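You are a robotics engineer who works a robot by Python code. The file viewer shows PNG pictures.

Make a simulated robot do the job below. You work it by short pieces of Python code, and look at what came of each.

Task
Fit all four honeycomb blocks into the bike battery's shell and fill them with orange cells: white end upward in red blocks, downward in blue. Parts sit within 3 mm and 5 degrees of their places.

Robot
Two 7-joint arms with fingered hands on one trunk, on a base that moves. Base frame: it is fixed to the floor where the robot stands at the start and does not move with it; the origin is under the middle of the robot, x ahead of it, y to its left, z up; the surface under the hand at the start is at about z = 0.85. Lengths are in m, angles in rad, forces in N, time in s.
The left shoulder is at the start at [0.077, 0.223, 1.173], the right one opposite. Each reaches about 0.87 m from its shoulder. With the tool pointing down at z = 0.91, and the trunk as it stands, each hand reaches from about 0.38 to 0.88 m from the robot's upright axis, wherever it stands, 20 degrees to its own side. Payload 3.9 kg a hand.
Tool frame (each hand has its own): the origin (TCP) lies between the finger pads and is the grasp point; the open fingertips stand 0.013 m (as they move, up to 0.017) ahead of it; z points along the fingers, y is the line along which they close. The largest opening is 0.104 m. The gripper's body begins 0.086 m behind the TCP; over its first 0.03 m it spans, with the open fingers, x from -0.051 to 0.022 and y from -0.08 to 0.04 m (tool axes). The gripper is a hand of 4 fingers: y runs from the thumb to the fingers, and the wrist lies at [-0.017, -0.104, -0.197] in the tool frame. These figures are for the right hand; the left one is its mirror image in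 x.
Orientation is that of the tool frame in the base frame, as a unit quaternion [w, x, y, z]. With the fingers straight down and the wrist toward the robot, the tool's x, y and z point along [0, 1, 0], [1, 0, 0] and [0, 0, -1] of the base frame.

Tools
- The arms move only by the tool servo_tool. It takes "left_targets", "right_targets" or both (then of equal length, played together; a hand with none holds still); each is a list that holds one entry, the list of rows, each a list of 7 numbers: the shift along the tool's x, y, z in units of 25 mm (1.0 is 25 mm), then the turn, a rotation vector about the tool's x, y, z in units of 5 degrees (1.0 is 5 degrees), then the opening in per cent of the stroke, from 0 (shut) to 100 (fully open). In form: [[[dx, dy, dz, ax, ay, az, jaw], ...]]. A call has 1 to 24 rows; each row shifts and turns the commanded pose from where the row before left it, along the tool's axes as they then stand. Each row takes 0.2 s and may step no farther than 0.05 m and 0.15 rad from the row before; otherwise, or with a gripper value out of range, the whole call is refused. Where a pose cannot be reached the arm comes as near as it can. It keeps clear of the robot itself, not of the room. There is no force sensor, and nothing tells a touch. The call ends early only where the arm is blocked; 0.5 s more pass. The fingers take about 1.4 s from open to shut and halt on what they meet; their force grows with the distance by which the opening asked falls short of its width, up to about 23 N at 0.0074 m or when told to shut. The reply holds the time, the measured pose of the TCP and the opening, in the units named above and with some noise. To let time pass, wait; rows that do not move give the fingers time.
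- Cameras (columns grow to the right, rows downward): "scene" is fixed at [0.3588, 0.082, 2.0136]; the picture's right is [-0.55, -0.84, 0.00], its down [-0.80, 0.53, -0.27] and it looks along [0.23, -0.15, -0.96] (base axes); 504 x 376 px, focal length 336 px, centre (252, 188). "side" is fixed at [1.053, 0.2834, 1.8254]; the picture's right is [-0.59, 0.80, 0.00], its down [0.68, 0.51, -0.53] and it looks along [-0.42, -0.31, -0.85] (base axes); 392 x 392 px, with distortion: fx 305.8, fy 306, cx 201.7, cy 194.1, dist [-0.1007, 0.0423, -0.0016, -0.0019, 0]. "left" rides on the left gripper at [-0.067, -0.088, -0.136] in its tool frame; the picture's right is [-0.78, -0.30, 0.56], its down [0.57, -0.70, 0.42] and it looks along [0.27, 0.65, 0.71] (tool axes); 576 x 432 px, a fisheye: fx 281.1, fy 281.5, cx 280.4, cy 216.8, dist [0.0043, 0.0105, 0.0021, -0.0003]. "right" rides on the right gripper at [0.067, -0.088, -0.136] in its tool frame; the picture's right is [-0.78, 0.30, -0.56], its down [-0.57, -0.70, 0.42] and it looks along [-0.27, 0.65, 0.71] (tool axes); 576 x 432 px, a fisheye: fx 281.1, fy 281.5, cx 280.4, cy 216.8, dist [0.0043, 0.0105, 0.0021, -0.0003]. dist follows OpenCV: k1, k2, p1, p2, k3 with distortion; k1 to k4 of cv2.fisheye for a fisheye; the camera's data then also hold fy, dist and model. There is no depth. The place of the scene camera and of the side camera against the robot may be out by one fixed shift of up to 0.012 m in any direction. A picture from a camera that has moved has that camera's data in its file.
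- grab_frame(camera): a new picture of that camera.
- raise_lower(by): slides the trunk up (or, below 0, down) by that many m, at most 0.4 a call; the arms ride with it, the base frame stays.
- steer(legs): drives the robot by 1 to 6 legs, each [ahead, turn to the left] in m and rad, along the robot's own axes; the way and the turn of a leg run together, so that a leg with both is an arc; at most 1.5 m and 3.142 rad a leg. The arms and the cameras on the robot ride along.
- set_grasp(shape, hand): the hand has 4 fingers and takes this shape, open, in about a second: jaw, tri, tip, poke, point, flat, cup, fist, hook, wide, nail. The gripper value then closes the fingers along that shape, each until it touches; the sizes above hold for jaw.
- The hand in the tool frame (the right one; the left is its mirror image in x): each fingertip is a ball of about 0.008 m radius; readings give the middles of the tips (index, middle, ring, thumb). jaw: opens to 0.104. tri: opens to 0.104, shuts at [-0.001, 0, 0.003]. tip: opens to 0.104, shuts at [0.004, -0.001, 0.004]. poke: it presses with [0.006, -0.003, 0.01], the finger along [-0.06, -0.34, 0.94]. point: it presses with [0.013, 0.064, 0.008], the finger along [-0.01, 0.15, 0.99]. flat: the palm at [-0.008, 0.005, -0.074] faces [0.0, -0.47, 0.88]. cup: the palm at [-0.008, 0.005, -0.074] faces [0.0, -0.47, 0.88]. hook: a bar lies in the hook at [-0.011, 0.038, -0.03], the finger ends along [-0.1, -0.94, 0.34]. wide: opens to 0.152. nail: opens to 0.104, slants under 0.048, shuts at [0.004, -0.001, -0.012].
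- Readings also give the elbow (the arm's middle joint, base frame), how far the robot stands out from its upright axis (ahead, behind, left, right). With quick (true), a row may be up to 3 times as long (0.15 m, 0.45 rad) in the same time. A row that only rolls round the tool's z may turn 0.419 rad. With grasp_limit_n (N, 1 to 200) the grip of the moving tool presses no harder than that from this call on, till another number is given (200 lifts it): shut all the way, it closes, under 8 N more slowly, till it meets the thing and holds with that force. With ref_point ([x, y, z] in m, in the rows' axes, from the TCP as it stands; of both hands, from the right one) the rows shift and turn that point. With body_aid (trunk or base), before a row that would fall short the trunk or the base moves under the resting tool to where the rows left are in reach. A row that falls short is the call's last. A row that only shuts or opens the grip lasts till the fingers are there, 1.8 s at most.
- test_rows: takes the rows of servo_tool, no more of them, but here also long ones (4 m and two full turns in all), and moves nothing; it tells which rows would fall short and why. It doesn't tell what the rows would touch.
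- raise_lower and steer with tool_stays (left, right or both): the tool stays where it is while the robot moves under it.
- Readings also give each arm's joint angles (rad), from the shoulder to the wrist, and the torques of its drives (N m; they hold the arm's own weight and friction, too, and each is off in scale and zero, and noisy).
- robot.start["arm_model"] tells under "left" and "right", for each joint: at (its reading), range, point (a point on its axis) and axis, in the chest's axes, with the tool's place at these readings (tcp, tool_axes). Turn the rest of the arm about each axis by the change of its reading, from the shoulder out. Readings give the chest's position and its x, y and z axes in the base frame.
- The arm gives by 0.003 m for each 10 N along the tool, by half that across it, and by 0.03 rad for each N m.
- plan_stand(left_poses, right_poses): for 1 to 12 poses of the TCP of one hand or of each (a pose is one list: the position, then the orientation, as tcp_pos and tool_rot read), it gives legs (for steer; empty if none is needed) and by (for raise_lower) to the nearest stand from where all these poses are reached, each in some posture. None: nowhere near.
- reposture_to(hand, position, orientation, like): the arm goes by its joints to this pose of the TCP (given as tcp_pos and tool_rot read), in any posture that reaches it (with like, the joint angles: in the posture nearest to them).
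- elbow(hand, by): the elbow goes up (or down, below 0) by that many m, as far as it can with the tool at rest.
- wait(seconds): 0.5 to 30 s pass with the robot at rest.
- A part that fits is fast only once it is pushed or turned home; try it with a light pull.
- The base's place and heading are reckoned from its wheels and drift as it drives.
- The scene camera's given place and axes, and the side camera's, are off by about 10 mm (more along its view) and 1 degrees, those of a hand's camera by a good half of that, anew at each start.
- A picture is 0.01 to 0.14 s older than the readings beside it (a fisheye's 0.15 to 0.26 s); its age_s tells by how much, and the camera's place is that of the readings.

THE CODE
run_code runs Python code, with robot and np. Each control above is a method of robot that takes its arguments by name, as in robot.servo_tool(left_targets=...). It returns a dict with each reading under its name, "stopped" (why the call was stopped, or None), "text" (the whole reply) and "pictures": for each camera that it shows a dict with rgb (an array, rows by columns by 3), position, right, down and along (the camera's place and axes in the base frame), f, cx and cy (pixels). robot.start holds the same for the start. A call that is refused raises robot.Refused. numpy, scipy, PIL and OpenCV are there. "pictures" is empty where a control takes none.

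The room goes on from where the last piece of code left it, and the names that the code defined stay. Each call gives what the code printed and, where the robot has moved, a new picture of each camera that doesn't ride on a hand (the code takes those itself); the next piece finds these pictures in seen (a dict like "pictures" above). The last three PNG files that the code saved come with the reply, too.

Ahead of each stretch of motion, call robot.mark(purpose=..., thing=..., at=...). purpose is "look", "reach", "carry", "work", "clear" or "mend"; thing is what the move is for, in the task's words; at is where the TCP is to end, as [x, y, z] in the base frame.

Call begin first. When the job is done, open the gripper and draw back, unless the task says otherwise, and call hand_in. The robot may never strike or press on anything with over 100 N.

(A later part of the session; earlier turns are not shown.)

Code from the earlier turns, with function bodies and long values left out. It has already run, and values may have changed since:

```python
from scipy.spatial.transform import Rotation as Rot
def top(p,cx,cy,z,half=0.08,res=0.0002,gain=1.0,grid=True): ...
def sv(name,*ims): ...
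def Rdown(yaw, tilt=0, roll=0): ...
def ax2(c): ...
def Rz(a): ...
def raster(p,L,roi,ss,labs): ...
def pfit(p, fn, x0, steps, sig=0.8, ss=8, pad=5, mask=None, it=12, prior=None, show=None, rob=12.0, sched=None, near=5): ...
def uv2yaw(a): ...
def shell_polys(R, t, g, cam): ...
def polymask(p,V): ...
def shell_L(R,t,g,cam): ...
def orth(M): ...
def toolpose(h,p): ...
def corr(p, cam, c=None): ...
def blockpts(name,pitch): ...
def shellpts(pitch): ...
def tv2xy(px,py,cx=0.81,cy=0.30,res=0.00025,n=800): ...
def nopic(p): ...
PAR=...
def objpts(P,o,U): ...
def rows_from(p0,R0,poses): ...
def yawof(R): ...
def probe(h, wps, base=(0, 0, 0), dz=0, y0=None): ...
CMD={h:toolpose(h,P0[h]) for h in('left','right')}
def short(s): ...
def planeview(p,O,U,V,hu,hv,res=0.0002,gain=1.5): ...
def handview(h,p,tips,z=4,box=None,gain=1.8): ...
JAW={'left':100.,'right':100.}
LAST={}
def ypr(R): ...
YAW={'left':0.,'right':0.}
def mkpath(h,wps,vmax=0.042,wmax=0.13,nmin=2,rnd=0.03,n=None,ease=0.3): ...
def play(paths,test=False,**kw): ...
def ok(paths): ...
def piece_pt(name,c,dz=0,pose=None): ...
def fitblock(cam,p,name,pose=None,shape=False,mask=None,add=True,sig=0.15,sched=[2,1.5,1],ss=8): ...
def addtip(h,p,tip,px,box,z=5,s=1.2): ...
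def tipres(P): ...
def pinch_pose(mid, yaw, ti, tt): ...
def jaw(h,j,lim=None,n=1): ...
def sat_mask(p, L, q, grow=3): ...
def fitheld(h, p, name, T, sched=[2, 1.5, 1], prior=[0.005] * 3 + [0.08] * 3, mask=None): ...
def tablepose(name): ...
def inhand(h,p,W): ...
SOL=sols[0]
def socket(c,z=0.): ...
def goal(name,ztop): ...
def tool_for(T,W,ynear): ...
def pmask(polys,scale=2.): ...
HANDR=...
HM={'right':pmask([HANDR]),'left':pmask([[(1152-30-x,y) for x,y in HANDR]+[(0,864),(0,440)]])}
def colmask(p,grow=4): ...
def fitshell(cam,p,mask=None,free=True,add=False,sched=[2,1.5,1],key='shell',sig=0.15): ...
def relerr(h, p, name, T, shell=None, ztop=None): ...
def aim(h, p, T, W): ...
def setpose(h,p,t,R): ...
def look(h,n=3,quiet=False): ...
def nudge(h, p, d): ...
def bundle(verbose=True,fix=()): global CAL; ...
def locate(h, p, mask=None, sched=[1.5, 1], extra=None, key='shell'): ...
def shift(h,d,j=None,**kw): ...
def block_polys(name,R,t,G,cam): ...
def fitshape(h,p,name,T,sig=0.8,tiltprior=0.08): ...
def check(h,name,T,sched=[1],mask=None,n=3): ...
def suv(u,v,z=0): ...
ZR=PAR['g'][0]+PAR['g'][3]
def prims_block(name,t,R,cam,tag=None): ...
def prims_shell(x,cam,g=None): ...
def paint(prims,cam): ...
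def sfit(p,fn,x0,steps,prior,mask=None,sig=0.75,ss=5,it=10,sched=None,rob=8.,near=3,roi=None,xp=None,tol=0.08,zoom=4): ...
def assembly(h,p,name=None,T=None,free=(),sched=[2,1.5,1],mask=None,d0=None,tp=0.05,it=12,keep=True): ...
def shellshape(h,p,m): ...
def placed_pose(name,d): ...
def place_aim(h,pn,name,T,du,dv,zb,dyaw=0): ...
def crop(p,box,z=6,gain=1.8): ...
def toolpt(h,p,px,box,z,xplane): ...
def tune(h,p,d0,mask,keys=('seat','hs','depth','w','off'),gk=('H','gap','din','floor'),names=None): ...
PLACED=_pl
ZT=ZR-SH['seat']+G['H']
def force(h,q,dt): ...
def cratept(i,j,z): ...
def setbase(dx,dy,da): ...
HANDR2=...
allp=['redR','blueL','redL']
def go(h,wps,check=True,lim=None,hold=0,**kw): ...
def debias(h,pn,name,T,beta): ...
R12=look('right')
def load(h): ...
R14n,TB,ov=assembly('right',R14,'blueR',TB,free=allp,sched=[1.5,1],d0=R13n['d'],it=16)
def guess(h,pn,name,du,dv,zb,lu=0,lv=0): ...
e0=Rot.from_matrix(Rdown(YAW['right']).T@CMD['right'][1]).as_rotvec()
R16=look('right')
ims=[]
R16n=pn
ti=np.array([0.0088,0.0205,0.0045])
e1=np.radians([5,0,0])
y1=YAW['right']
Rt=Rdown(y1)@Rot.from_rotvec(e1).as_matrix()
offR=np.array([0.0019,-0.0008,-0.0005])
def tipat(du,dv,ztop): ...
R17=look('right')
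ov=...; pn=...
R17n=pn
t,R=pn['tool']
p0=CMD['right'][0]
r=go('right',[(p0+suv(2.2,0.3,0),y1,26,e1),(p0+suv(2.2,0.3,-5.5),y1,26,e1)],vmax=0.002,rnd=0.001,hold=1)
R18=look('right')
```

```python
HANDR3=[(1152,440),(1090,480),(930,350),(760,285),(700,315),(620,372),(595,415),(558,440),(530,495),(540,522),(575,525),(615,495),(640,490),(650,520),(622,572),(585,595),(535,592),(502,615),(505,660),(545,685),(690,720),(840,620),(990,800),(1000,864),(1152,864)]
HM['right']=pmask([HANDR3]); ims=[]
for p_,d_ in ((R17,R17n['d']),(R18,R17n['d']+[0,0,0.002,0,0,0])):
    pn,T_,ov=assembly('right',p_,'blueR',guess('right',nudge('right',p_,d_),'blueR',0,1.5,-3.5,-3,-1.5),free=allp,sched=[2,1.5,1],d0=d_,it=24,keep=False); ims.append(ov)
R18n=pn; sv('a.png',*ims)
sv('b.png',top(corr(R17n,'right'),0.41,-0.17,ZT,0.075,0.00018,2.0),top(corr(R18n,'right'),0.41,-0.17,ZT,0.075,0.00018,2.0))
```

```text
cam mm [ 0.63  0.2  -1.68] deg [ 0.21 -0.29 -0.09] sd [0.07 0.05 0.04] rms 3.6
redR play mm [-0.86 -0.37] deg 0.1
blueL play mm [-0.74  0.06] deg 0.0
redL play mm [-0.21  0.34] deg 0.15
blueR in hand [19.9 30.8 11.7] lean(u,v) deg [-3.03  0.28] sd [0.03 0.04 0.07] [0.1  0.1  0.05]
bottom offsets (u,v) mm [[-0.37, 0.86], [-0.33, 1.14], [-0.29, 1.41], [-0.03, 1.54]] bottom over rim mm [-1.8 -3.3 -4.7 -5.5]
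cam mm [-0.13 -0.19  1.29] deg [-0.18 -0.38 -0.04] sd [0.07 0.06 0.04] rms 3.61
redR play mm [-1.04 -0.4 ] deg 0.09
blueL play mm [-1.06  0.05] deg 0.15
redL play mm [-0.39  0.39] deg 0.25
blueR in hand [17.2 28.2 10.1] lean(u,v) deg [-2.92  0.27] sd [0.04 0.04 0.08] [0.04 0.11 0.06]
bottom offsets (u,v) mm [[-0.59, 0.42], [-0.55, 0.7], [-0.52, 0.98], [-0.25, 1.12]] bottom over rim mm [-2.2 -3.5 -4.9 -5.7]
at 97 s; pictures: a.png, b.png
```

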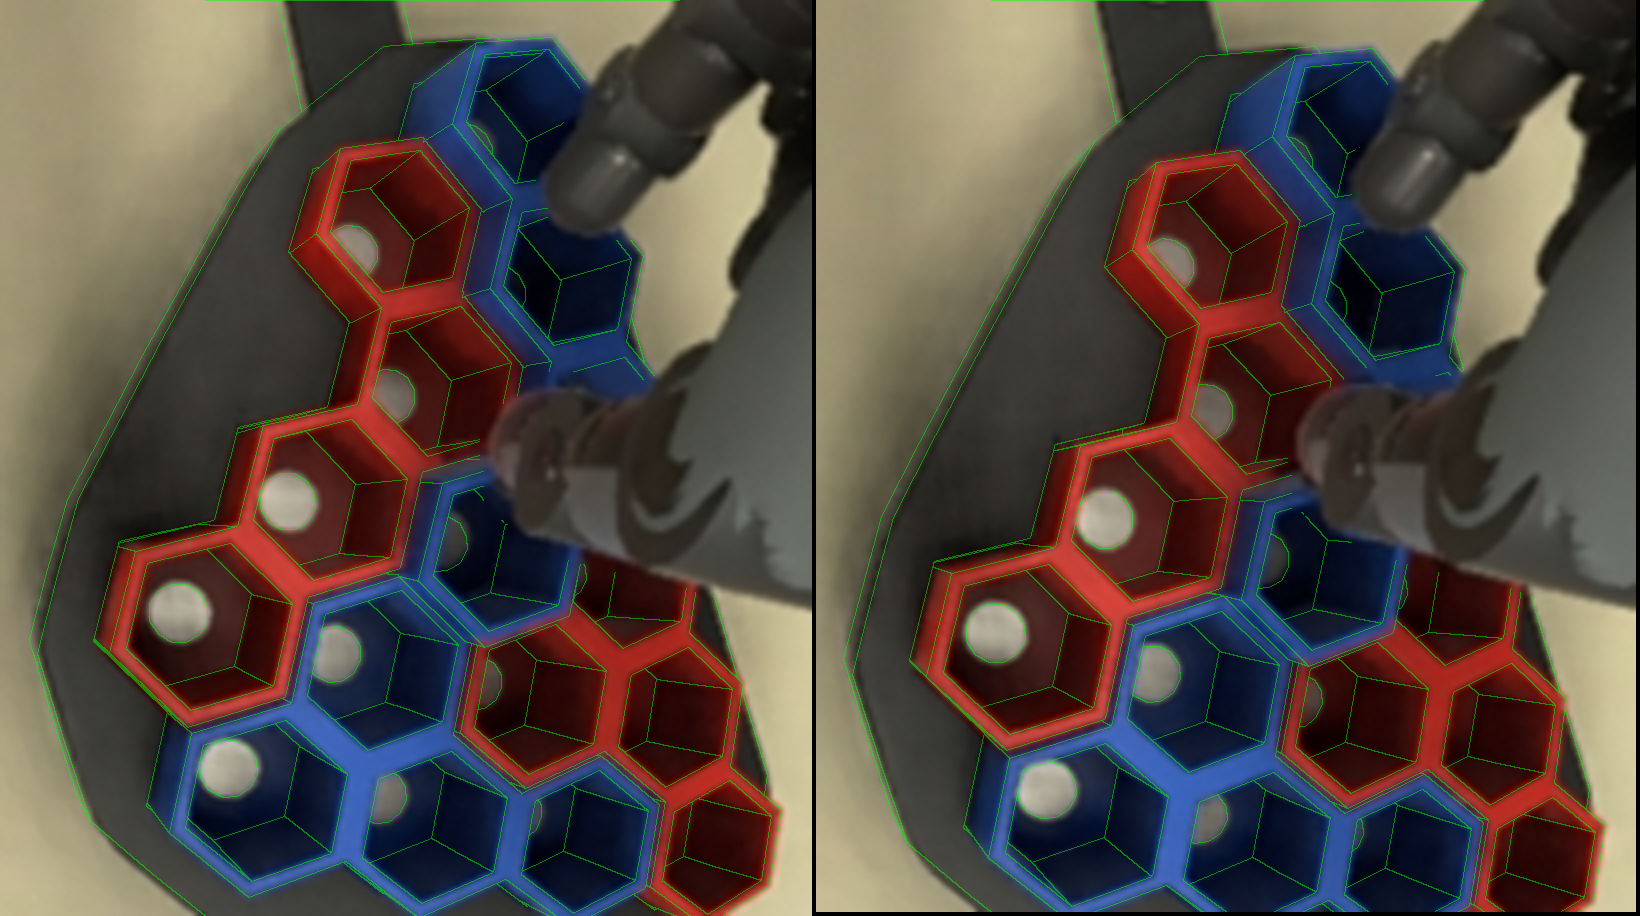

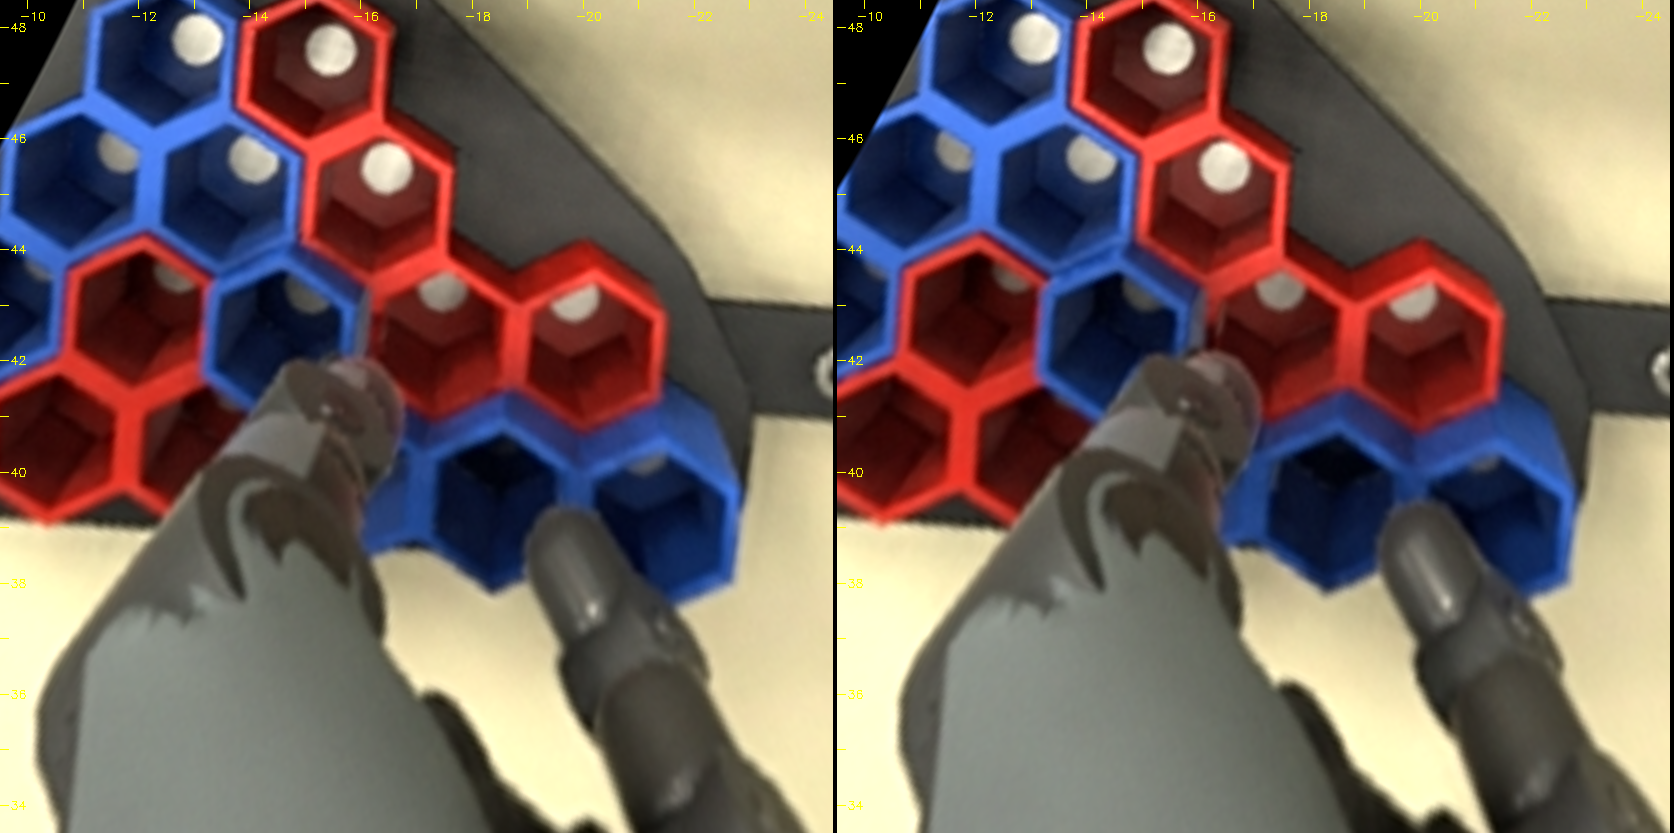

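```python
t,R=R18n['tool']; tw,Rw=t+R@T_[0],R@T_[1]
ci=tw+Rw@np.r_[ax2((1,0))*0.027,-0.0058]; ct=tw+Rw@np.r_[ax2((3,-1))*0.027,-0.0050]; d=ci-ct
yy=np.degrees(np.arctan2(d[1],d[0])); tg,y=pinch_pose((ci+ct)/2,yy,(0.0087,0.0195,0.0048),(-0.0002,-0.0216,0.003)); print(tg,y,d,YAW['right'])
e2=np.radians([-4.0,0,0]); Rt=Rdown(y)@Rot.from_rotvec(e2).as_matrix(); tg=(ci+ct)/2-Rt@np.array([0.0042,-0.001,0.0039]); offR=np.array([0.0011,-0.0002,-0.001])
print((tg+Rt@[0.0087,0.0195,0.0048]-ci)*1e3,(tg+Rt@[-0.0002,-0.0216,0.003]-ct)*1e3)
robot.mark(purpose='mend',thing='last blue honeycomb block, wedged in the pocket',at=[float(v) for v in tg])
p0=CMD['right'][0]
r=go('right',[(p0+[0,0,0.009],YAW['right'],26,e1),(tg-offR+[0,0,0.018],y,26,e2),(tg-offR+[0,0,0.013],y,26,e2)],vmax=0.008,wmax=0.06,rnd=0.003,hold=1); tau0=np.array(r['right_joint torques'])
R19=look('right'); HM['right']=pmask([HANDR3,HANDR2])
pn,T_,ov=assembly('right',R19,'blueR',inhand('right',nudge('right',R19,R17n['d']),(tw,Rw)),free=allp,sched=[2,1.5,1],d0=R17n['d'],it=20,keep=False); R19n=pn
t,R=pn['tool']; tw,Rw=t+R@T_[0],R@T_[1]
for k,c in ((0,(1,0)),(3,(3,-1))): print('tip vs socket (u,v,z)',(Rz(PAR['shell'][2]).T@(t+R@R19['tips'][k]-tw-Rw@np.r_[ax2(c)*0.027,0])*1e3).round(1))
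sv('a.png',ov)
```

```text
[ 0.40982 -0.16297  0.89125] -137.59760888878046 [-0.02707 -0.03812  0.00137] -137.5299449736209
[ 1.42165  1.90402 -0.15214] [-1.28055 -1.91059  0.14516]
right cmd [ 0.409  -0.1626  0.9053] meas-cmd mm [ 4.7 -1.8 -1.5] read-cmd [ 1.  -0.7 -1.3] deg [-0.39  0.26  0.1 ] w 0.0265 tips [[0.0093, 0.0212, 0.0052], [-0.0004, -0.0228, 0.0036]]
cam mm [ 0.1  -1.31 -0.88] deg [ 0.17 -0.42  0.2 ] sd [0.06 0.05 0.04] rms 3.76
redR play mm [-0.43 -0.15] deg 0.06
blueL play mm [-0.69  0.25] deg 0.26
redL play mm [-0.07  0.75] deg 0.46
blueR in hand [27.2 39.6 10.9] lean(u,v) deg [-2.97 -0.24] sd [0.03 0.03 0.07] [0.03 0.09 0.05]
bottom offsets (u,v) mm [[-0.66, 1.96], [-0.63, 2.16], [-0.59, 2.35], [-0.41, 2.45]] bottom over rim mm [-1.7 -3.1 -4.5 -5.1]
tip vs socket (u,v,z) [ 1.  -0.7  5.9]
tip vs socket (u,v,z) [ 2.4 -1.7  6.7]
at 99 s; pictures: scene, side, a.png
```

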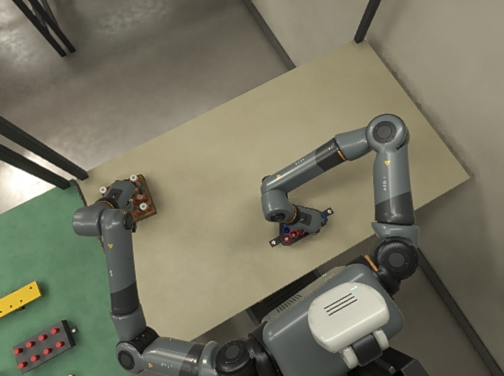

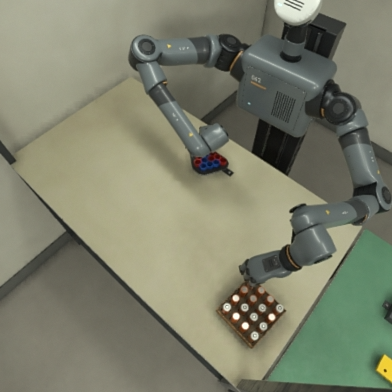

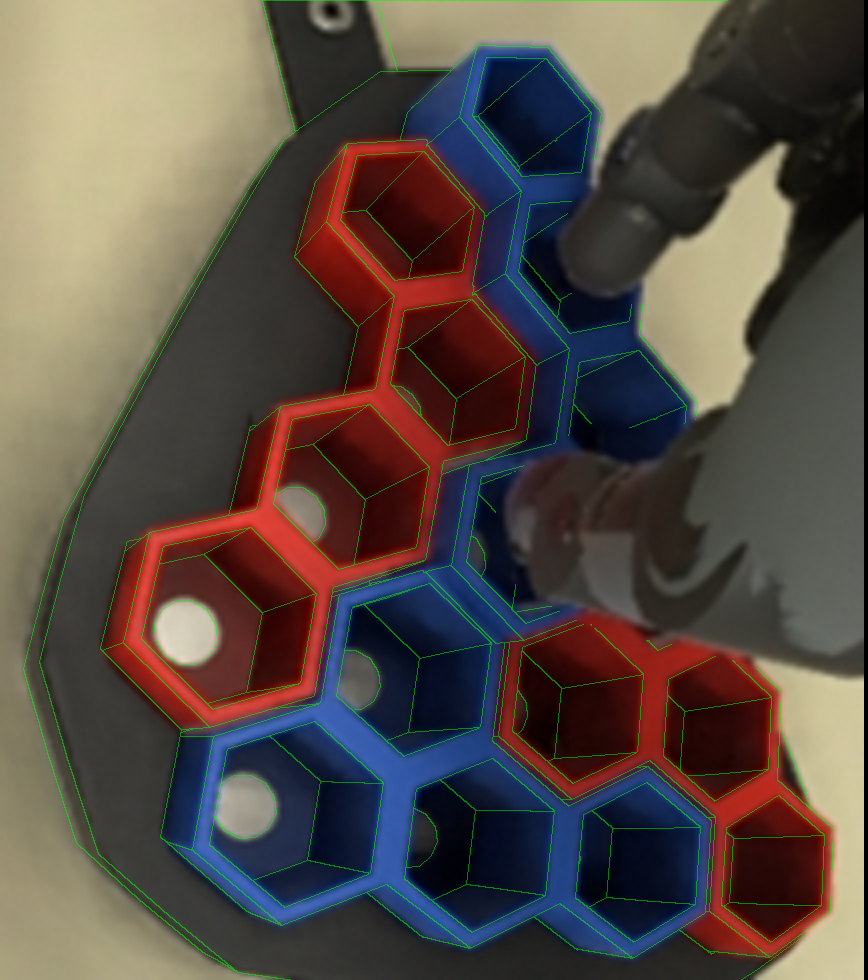

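```python
p0=CMD['right'][0]; y2=YAW['right']
r=go('right',[(p0+suv(-1.7,0.4,-2),y2,22.5,e2),(p0+suv(-1.7,0.4,-12),y2,22.5,e2)],vmax=0.005,rnd=0.001); print(load('right'))
r=jaw('right',0,lim=10); print(load('right'),r['right_fingertips'])
def pivot(h,c,rv,d=np.zeros(3),j=None):
    p,R=CMD[h]; dR=Rot.from_rotvec(rv).as_matrix(); R2=dR@R; y,e=ypr(R2); y+=360*np.round((YAW[h]-y)/360)
    return (c+dR@(p-c)+d,y,JAW[h] if j is None else j,e)
w=pivot('right',socket((5.3,0),ZR),Rz(PAR['shell'][2])@np.radians([0,4.5,0]),suv(-1.3,0,3.0)); print((w[0]-CMD['right'][0])*1e3)
r=go('right',[w],vmax=0.0025,wmax=0.025,hold=2); print(load('right'))
R20=look('right'); HM['right']=pmask([HANDR2])
R20n,TB,ov=assembly('right',R20,'blueR',guess('right',nudge('right',R20,R19n['d']),'blueR',-0.5,1.5,2,1,0),free=allp,sched=[2.5,2,1.5,1],d0=R19n['d'],it=22,keep=False); sv('a.png',ov,crop(R20,(170,170,350,400),4,2))
```

```text
[ 0.75635 -0.18135  0.18206]
[ 1.75226 -0.18973 -0.43046] [[0.0084, 0.0171, 0.0035], [-0.011, -0.0024, -0.051], [-0.03, -0.0061, -0.0571], [0.0003, -0.0172, 0.0025]]
[-0.05833 -0.69923  7.71437]
[ 0.51517 -0.68087 -0.4646 ]
right cmd [ 0.4095 -0.1616  0.901 ] meas-cmd mm [ 4.  -3.3 -1.4] read-cmd [ 0.5 -1.  -2.7] deg [-0.41  0.39  0.2 ] w 0.0194 tips [[0.0084, 0.0171, 0.0035], [-0.0001, -0.0169, 0.0019]]
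cam mm [ 0.74 -1.28 -2.36] deg [-0.2  -0.12  0.15] sd [0.06 0.05 0.04] rms 3.82
redR play mm [-0.28  0.21] deg 0.52
blueL play mm [-0.56  0.36] deg 0.24
redL play mm [-0.4   0.87] deg 0.39
blueR in hand [28.5 41.6  0.7] lean(u,v) deg [ 2.57 -0.66] sd [0.02 0.03 0.05] [0.07 0.08 0.04]
bottom offsets (u,v) mm [[-1.89, 2.71], [-1.86, 2.88], [-1.83, 3.06], [-1.65, 3.14]] bottom over rim mm [-0.2  1.   2.2  3.1]
at 103 s; pictures: scene, side, a.png
```

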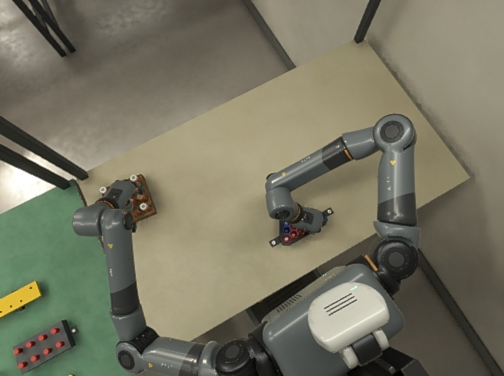

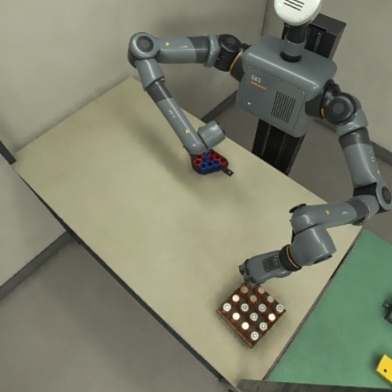

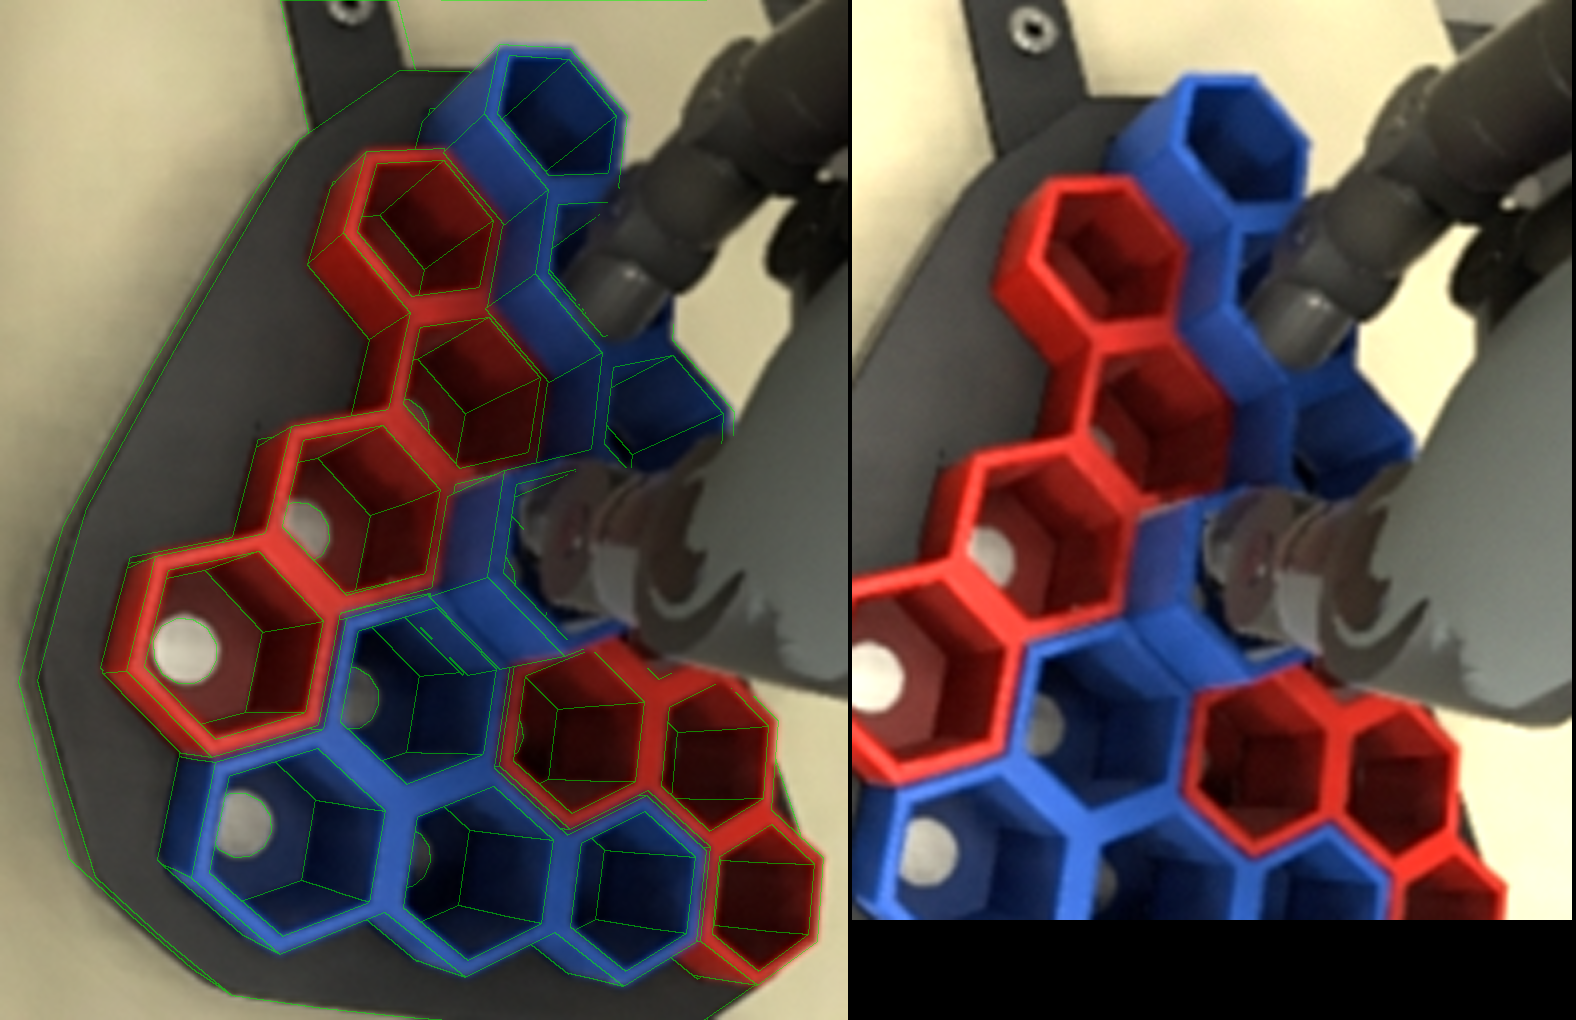

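```python
robot.mark(purpose='carry',thing='last blue honeycomb block into the shell',at=[float(v) for v in CMD['right'][0]+[0,0,-0.015]])
tau0=np.array(LAST['right_joint torques'])
p0=CMD['right'][0]; e3=Rot.from_matrix(Rdown(YAW['right']).T@CMD['right'][1]).as_rotvec(); y3=YAW['right']
r=go('right',[(p0+suv(0.1,-0.8,0),y3,0,e3),(p0+suv(0.1,-0.8,-5),y3,0,e3)],vmax=0.002,rnd=0.0005,hold=1); print(load('right'),r['right_fingertips'])
R21=look('right'); R21n,TB,ov=assembly('right',R21,'blueR',TB,free=allp,sched=[1.5,1],d0=R20n['d'],it=16,keep=False); sv('a.png',crop(R20,(170,170,350,400),4,2),crop(R21,(170,170,350,400),4,2))
```

```text
[-0.17889  0.66245  0.19718] [[0.0084, 0.0171, 0.0035], [-0.0107, -0.0037, -0.0567], [-0.0305, -0.0045, -0.064], [-0.0001, -0.0169, 0.0019]]
right cmd [ 0.4087 -0.1617  0.896 ] meas-cmd mm [ 3.8 -0.9 -1.5] read-cmd [ 0.9 -0.6 -2.4] deg [-0.36  0.28  0.19] w 0.0194 tips [[0.0084, 0.0171, 0.0035], [-0.0001, -0.0169, 0.0019]]
cam mm [ 0.34 -1.06 -1.67] deg [-0.17 -0.31  0.33] sd [0.05 0.05 0.04] rms 3.83
redR play mm [-0.04 -0.08] deg 0.24
blueL play mm [-0.57  0.21] deg 0.41
redL play mm [-0.35  0.96] deg 0.59
blueR in hand [28.6 41.2  0.1] lean(u,v) deg [ 1.85 -2.07] sd [0.03 0.03 0.05] [0.05 0.11 0.05]
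bottom offsets (u,v) mm [[-1.74, 3.14], [-1.72, 3.18], [-1.71, 3.22], [-1.64, 3.23]] bottom over rim mm [-4.2 -3.3 -2.4 -1.1]
at 104 s; pictures: scene, side, a.png
```

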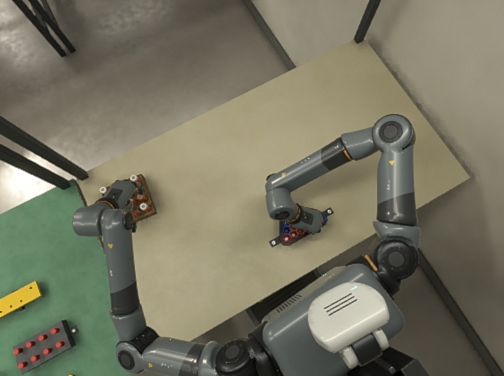

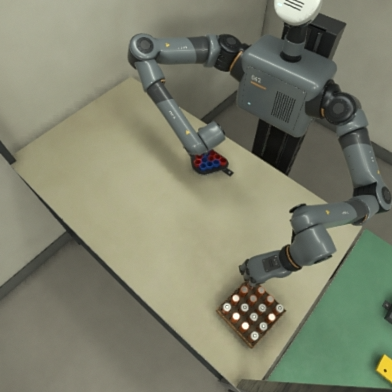

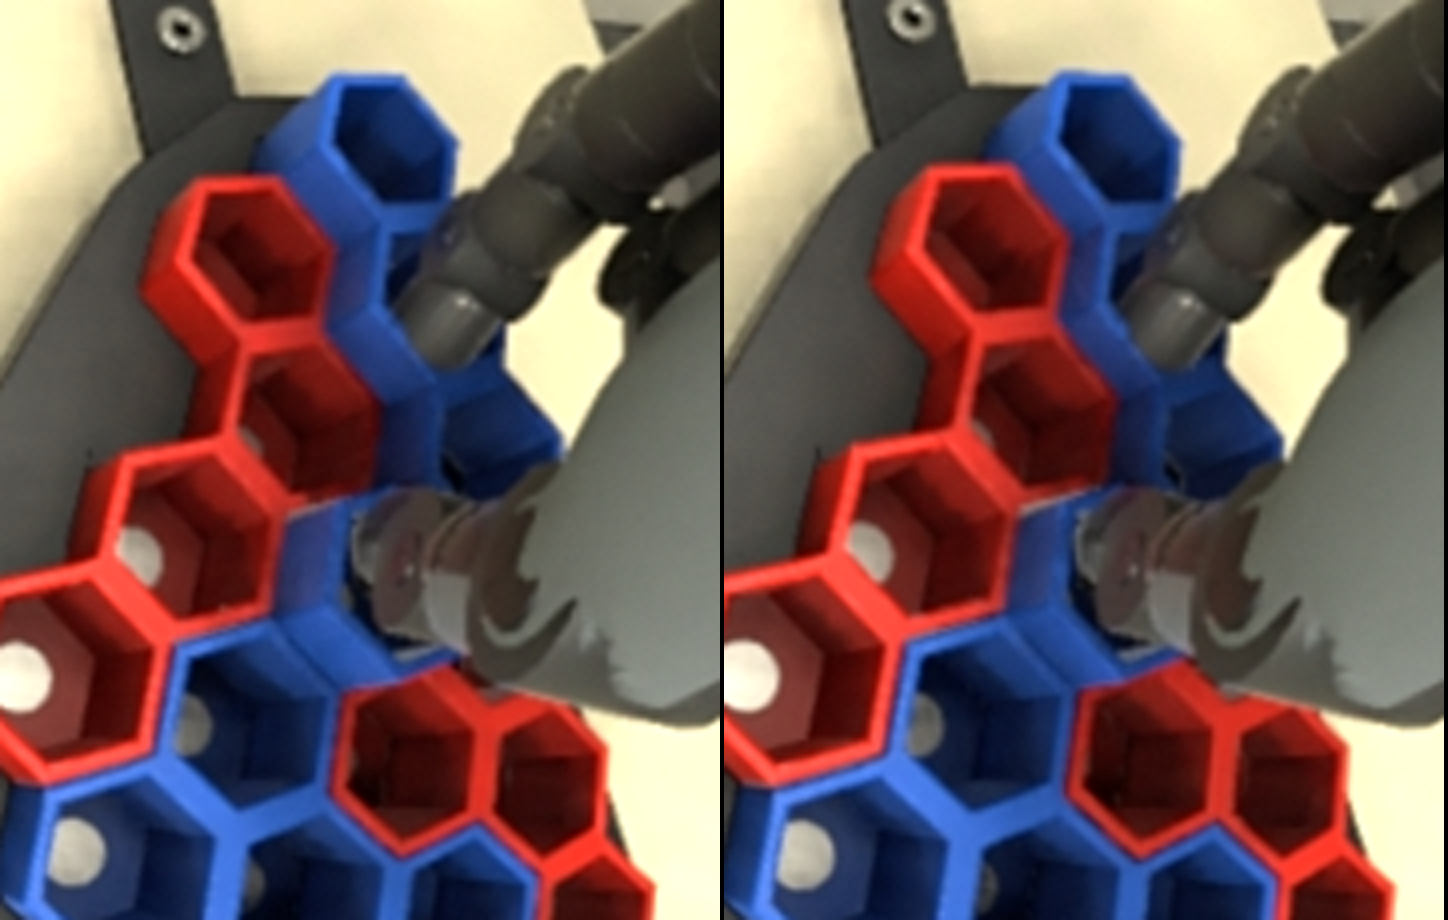

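```python
w=pivot('right',socket((3,0.5),ZT),Rz(PAR['shell'][2])@np.radians([0,-1.3,0]),suv(0.2,0,-4.5))
r=go('right',[w],vmax=0.002,hold=1); F=load('right'); print(F,r['right_fingertips'])
if F[2]<2:
    r=shift('right',suv(0.1,0,-4.5),vmax=0.002,hold=1); print(load('right'),r['right_fingertips'])
R22=look('right'); R22n,TB,ov=assembly('right',R22,'blueR',TB,free=allp,sched=[2,1.5,1],d0=R21n['d'],it=18,keep=False); sv('a.png',ov,crop(R22,(170,170,350,400),4,2))
```

```text
[1.37151 0.68243 1.0241 ] [[0.0084, 0.0171, 0.0035], [-0.0107, -0.0037, -0.0567], [-0.0305, -0.0045, -0.064], [-0.0001, -0.0169, 0.0019]]
[2.37419 1.77982 1.7402 ] [[0.0084, 0.0171, 0.0035], [-0.0107, -0.0037, -0.0567], [-0.0305, -0.0045, -0.064], [-0.0001, -0.0169, 0.0019]]
right cmd [ 0.4087 -0.1617  0.8869] meas-cmd mm [ 3.8 -3.3  0.2] read-cmd [ 1.3 -0.8  1. ] deg [-0.21  0.01  0.26] w 0.0194 tips [[0.0084, 0.0171, 0.0035], [-0.0001, -0.0169, 0.0019]]
cam mm [ 1.06 -1.    0.31] deg [ 0.12 -0.27 -0.19] sd [0.05 0.05 0.04] rms 3.87
redR play mm [-0.5   0.29] deg 0.11
blueL play mm [-0.74  0.41] deg 0.02
redL play mm [-0.54  0.76] deg 0.2
blueR in hand [28.7 41.6  0.6] lean(u,v) deg [ 1.16 -1.94] sd [0.03 0.04 0.05] [0.07 0.08 0.06]
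bottom offsets (u,v) mm [[-2.06, 2.63], [-2.05, 2.76], [-2.04, 2.89], [-1.91, 2.94]] bottom over rim mm [-11.  -10.5  -9.9  -8.9]
at 106 s; pictures: scene, side, a.png
```

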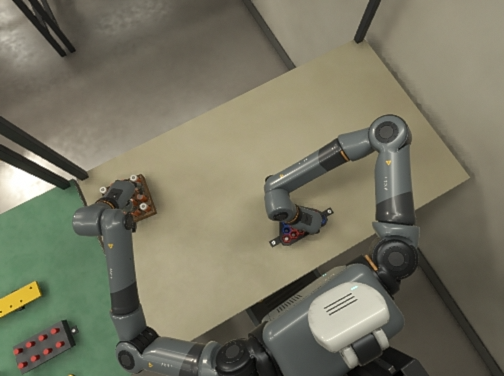

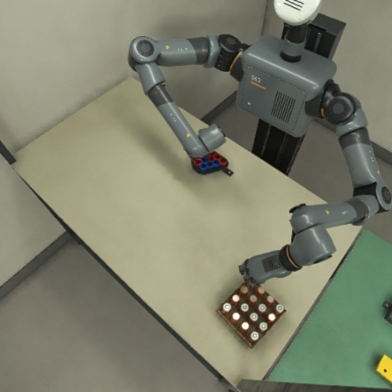

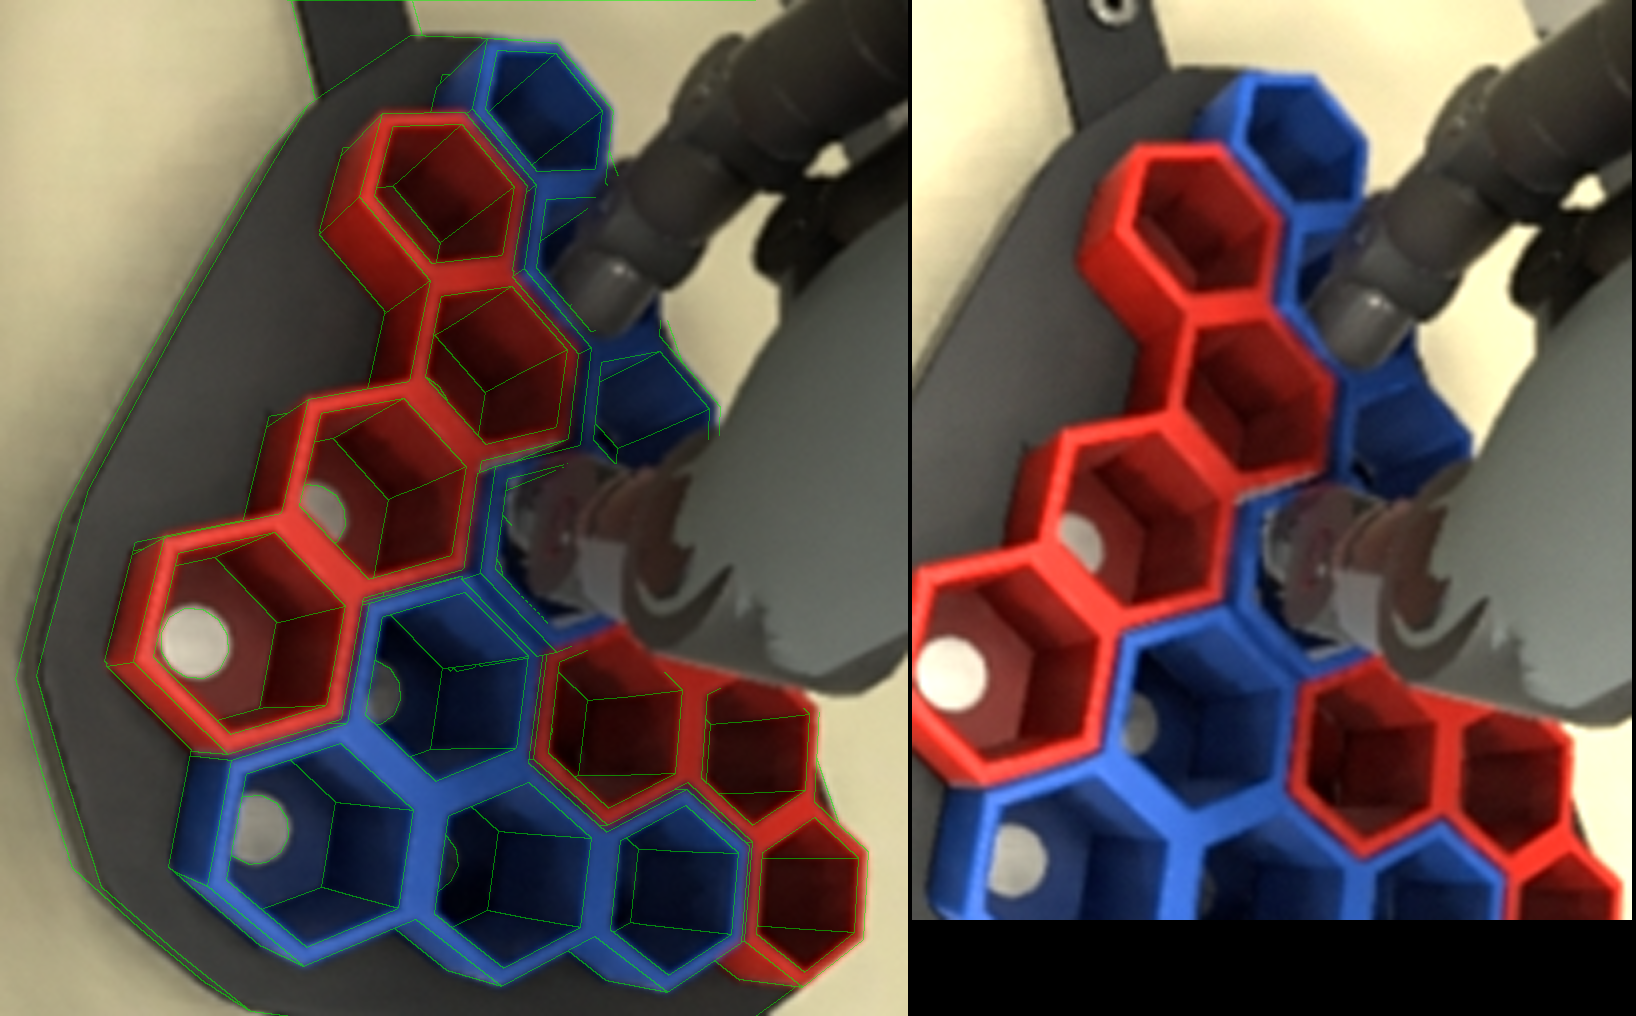

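```python
w=pivot('right',socket((3,0.5),ZT),Rz(PAR['shell'][2])@np.radians([0,-1.0,0]),suv(0.7,0.5,-2.0))
r=go('right',[w],vmax=0.002); print(load('right'))
robot.mark(purpose='clear',thing='last blue honeycomb block',at=[0.62,-0.42,1.02])
r=jaw('right',24.5)
p0=CMD['right'][0]; e3=Rot.from_matrix(Rdown(YAW['right']).T@CMD['right'][1]).as_rotvec(); y3=YAW['right']
r=go('right',[(p0+[0,0,0.008],y3,28,e3),(p0+[0.0,-0.01,0.05],y3,30,e3*0)],vmax=0.012,rnd=0.003,hold=1)
R23=look('right'); HM['right']=pmask([HANDR3,HANDR2,HANDR])
R23n,T_,ov=assembly('right',R23,'blueR',guess('right',nudge('right',R23,R22n['d']),'blueR',0,0,-13),free=allp,sched=[2.5,2,1.5,1],d0=R22n['d'],it=22); sv('a.png',ov,crop(R23,(130,200,330,420),4,2))
```

```text
[0.07716 1.97252 4.64328]
right cmd [ 0.4091 -0.1724  0.9348] meas-cmd mm [ 4.  -0.7  0.1] read-cmd [ 1.7  0.8 -0.9] deg [ 0.02 -0.06 -0.12] w 0.028 tips [[0.0085, 0.0221, 0.0047], [0.0006, -0.0247, 0.0033]]
cam mm [-0.26 -0.21 -2.3 ] deg [ 0.18 -0.35 -0.1 ] sd [0.06 0.06 0.04] rms 3.49
redR play mm [-0.69 -0.29] deg 0.08
blueL play mm [-0.76 -0.15] deg -0.1
redL play mm [-0.49  0.03] deg 0.06
blueR in hand [20.6 36.3 48.4] lean(u,v) deg [-0.93  0.77] sd [0.05 0.07 0.12] [0.14 0.15 0.08]
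bottom offsets (u,v) mm [[-0.73, -0.4], [-0.72, -0.87], [-0.72, -1.34], [-1.11, -1.58]] bottom over rim mm [-13.7 -14.2 -14.6 -15.1]
at 109 s; pictures: scene, side, a.png
```

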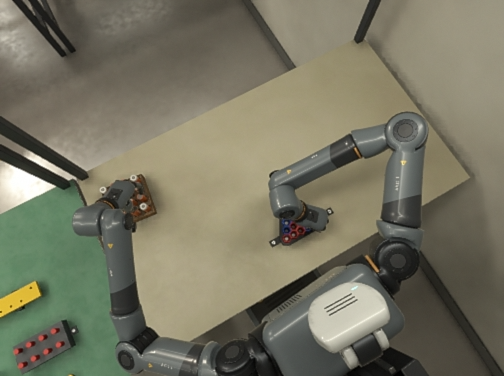

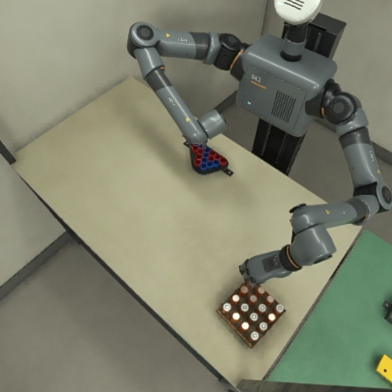

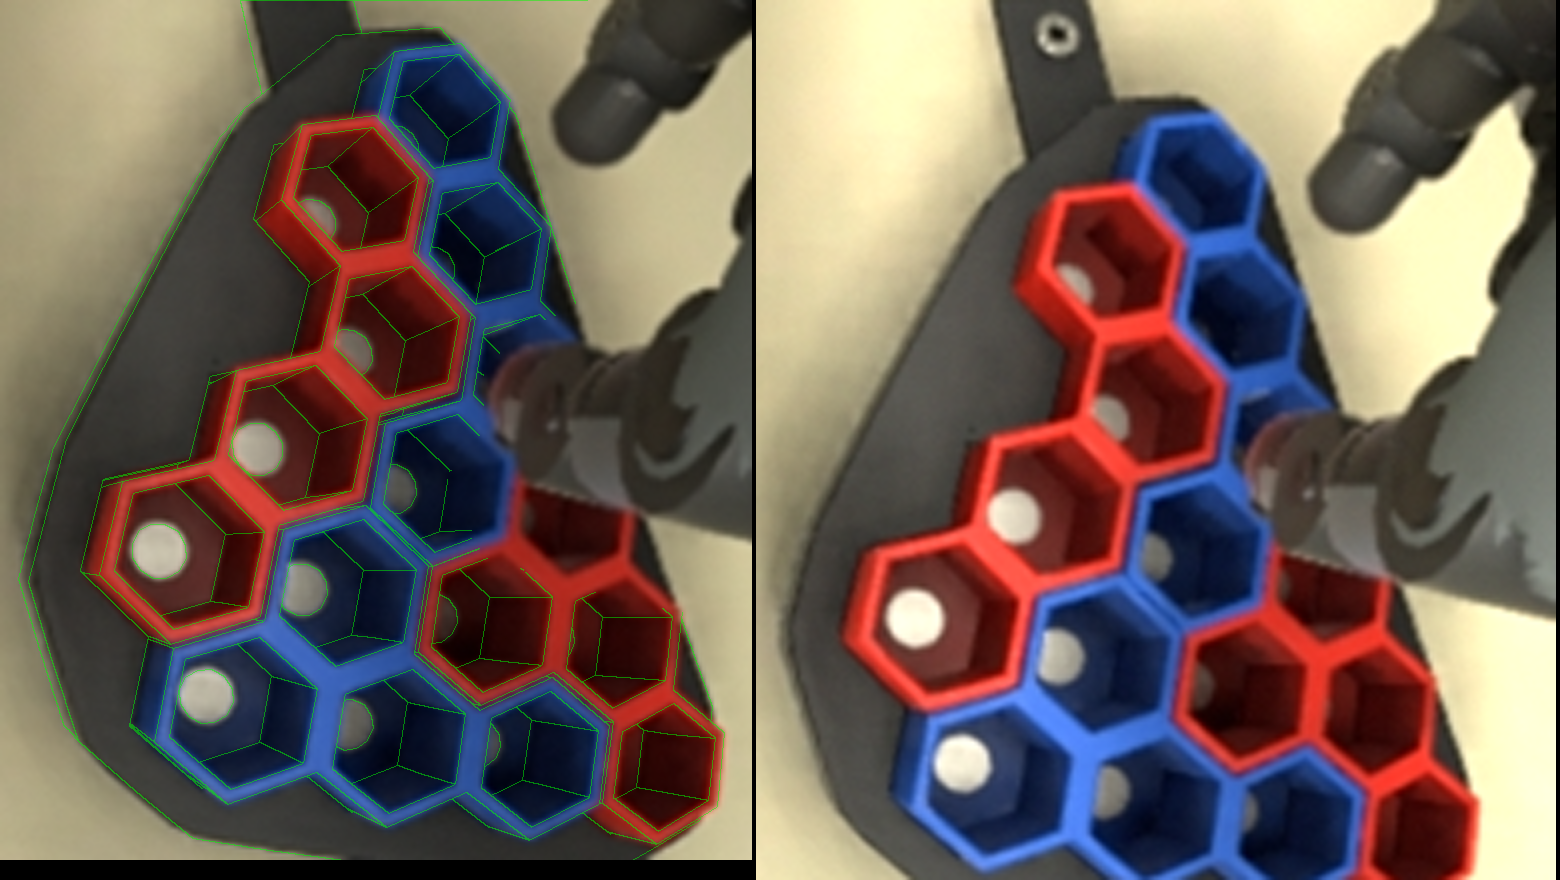

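```python
PLACED['blueR']=np.array([-0.0004,-0.0003,0.]); L18=look('left',6)
sv('a.png',crop(L18,(255,235,375,365),8,1.2)); sv('b.png',top(corr(L18,'left'),0.78,0.28,0.9235,0.05,0.00012,1.1))
order=[(5,0),(4,1),(4,0),(3,1),(3,0),(2,2),(2,1),(1,3),(2,0),(1,2),(1,1),(0,3),(1,0),(0,2),(0,1),(0,0)]
owner={c:n for n in SOL for c in SOL[n][1]}
UP={(0,0):1,(0,1):0,(0,2):0,(0,3):1,(1,0):0,(1,1):1,(1,2):0,(1,3):0,(2,0):1,(2,1):1,(2,2):1,(2,3):0,(3,0):1,(3,1):0,(3,2):0,(3,3):1}
left_=sorted(UP,key=lambda c:(c[0],-c[1])); PLAN=[]
for s in order:
    c=[k for k in left_ if UP[k]==(owner[s][:3]=='red')][0]; left_.remove(c); PLAN.append((c,s))
print([(c,s,owner[s],UP[c]) for c,s in PLAN])
```

```text
left cmd [0.7582 0.2609 1.    ] meas-cmd mm [-1.4  0.7  1.2] read-cmd [ 0.7 -0.1 -0.3] deg [-0.11 -0.24 -0.03] w 0.0375 tips [[-0.0092, 0.0255, 0.0042], [0.0, -0.0272, 0.0034]]
[((0, 2), (5, 0), 'blueR', 0), ((0, 3), (4, 1), 'redL', 1), ((0, 1), (4, 0), 'blueR', 0), ((0, 0), (3, 1), 'redL', 1), ((1, 3), (3, 0), 'blueR', 0), ((1, 1), (2, 2), 'redL', 1), ((1, 2), (2, 1), 'blueR', 0), ((2, 2), (1, 3), 'redL', 1), ((2, 1), (2, 0), 'redR', 1), ((1, 0), (1, 2), 'blueL', 0), ((2, 0), (1, 1), 'redR', 1), ((2, 3), (0, 3), 'blueL', 0), ((3, 3), (1, 0), 'redR', 1), ((3, 2), (0, 2), 'blueL', 0), ((3, 1), (0, 1), 'blueL', 0), ((3, 0), (0, 0), 'redR', 1)]
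at 109 s; pictures: a.png, b.png
```

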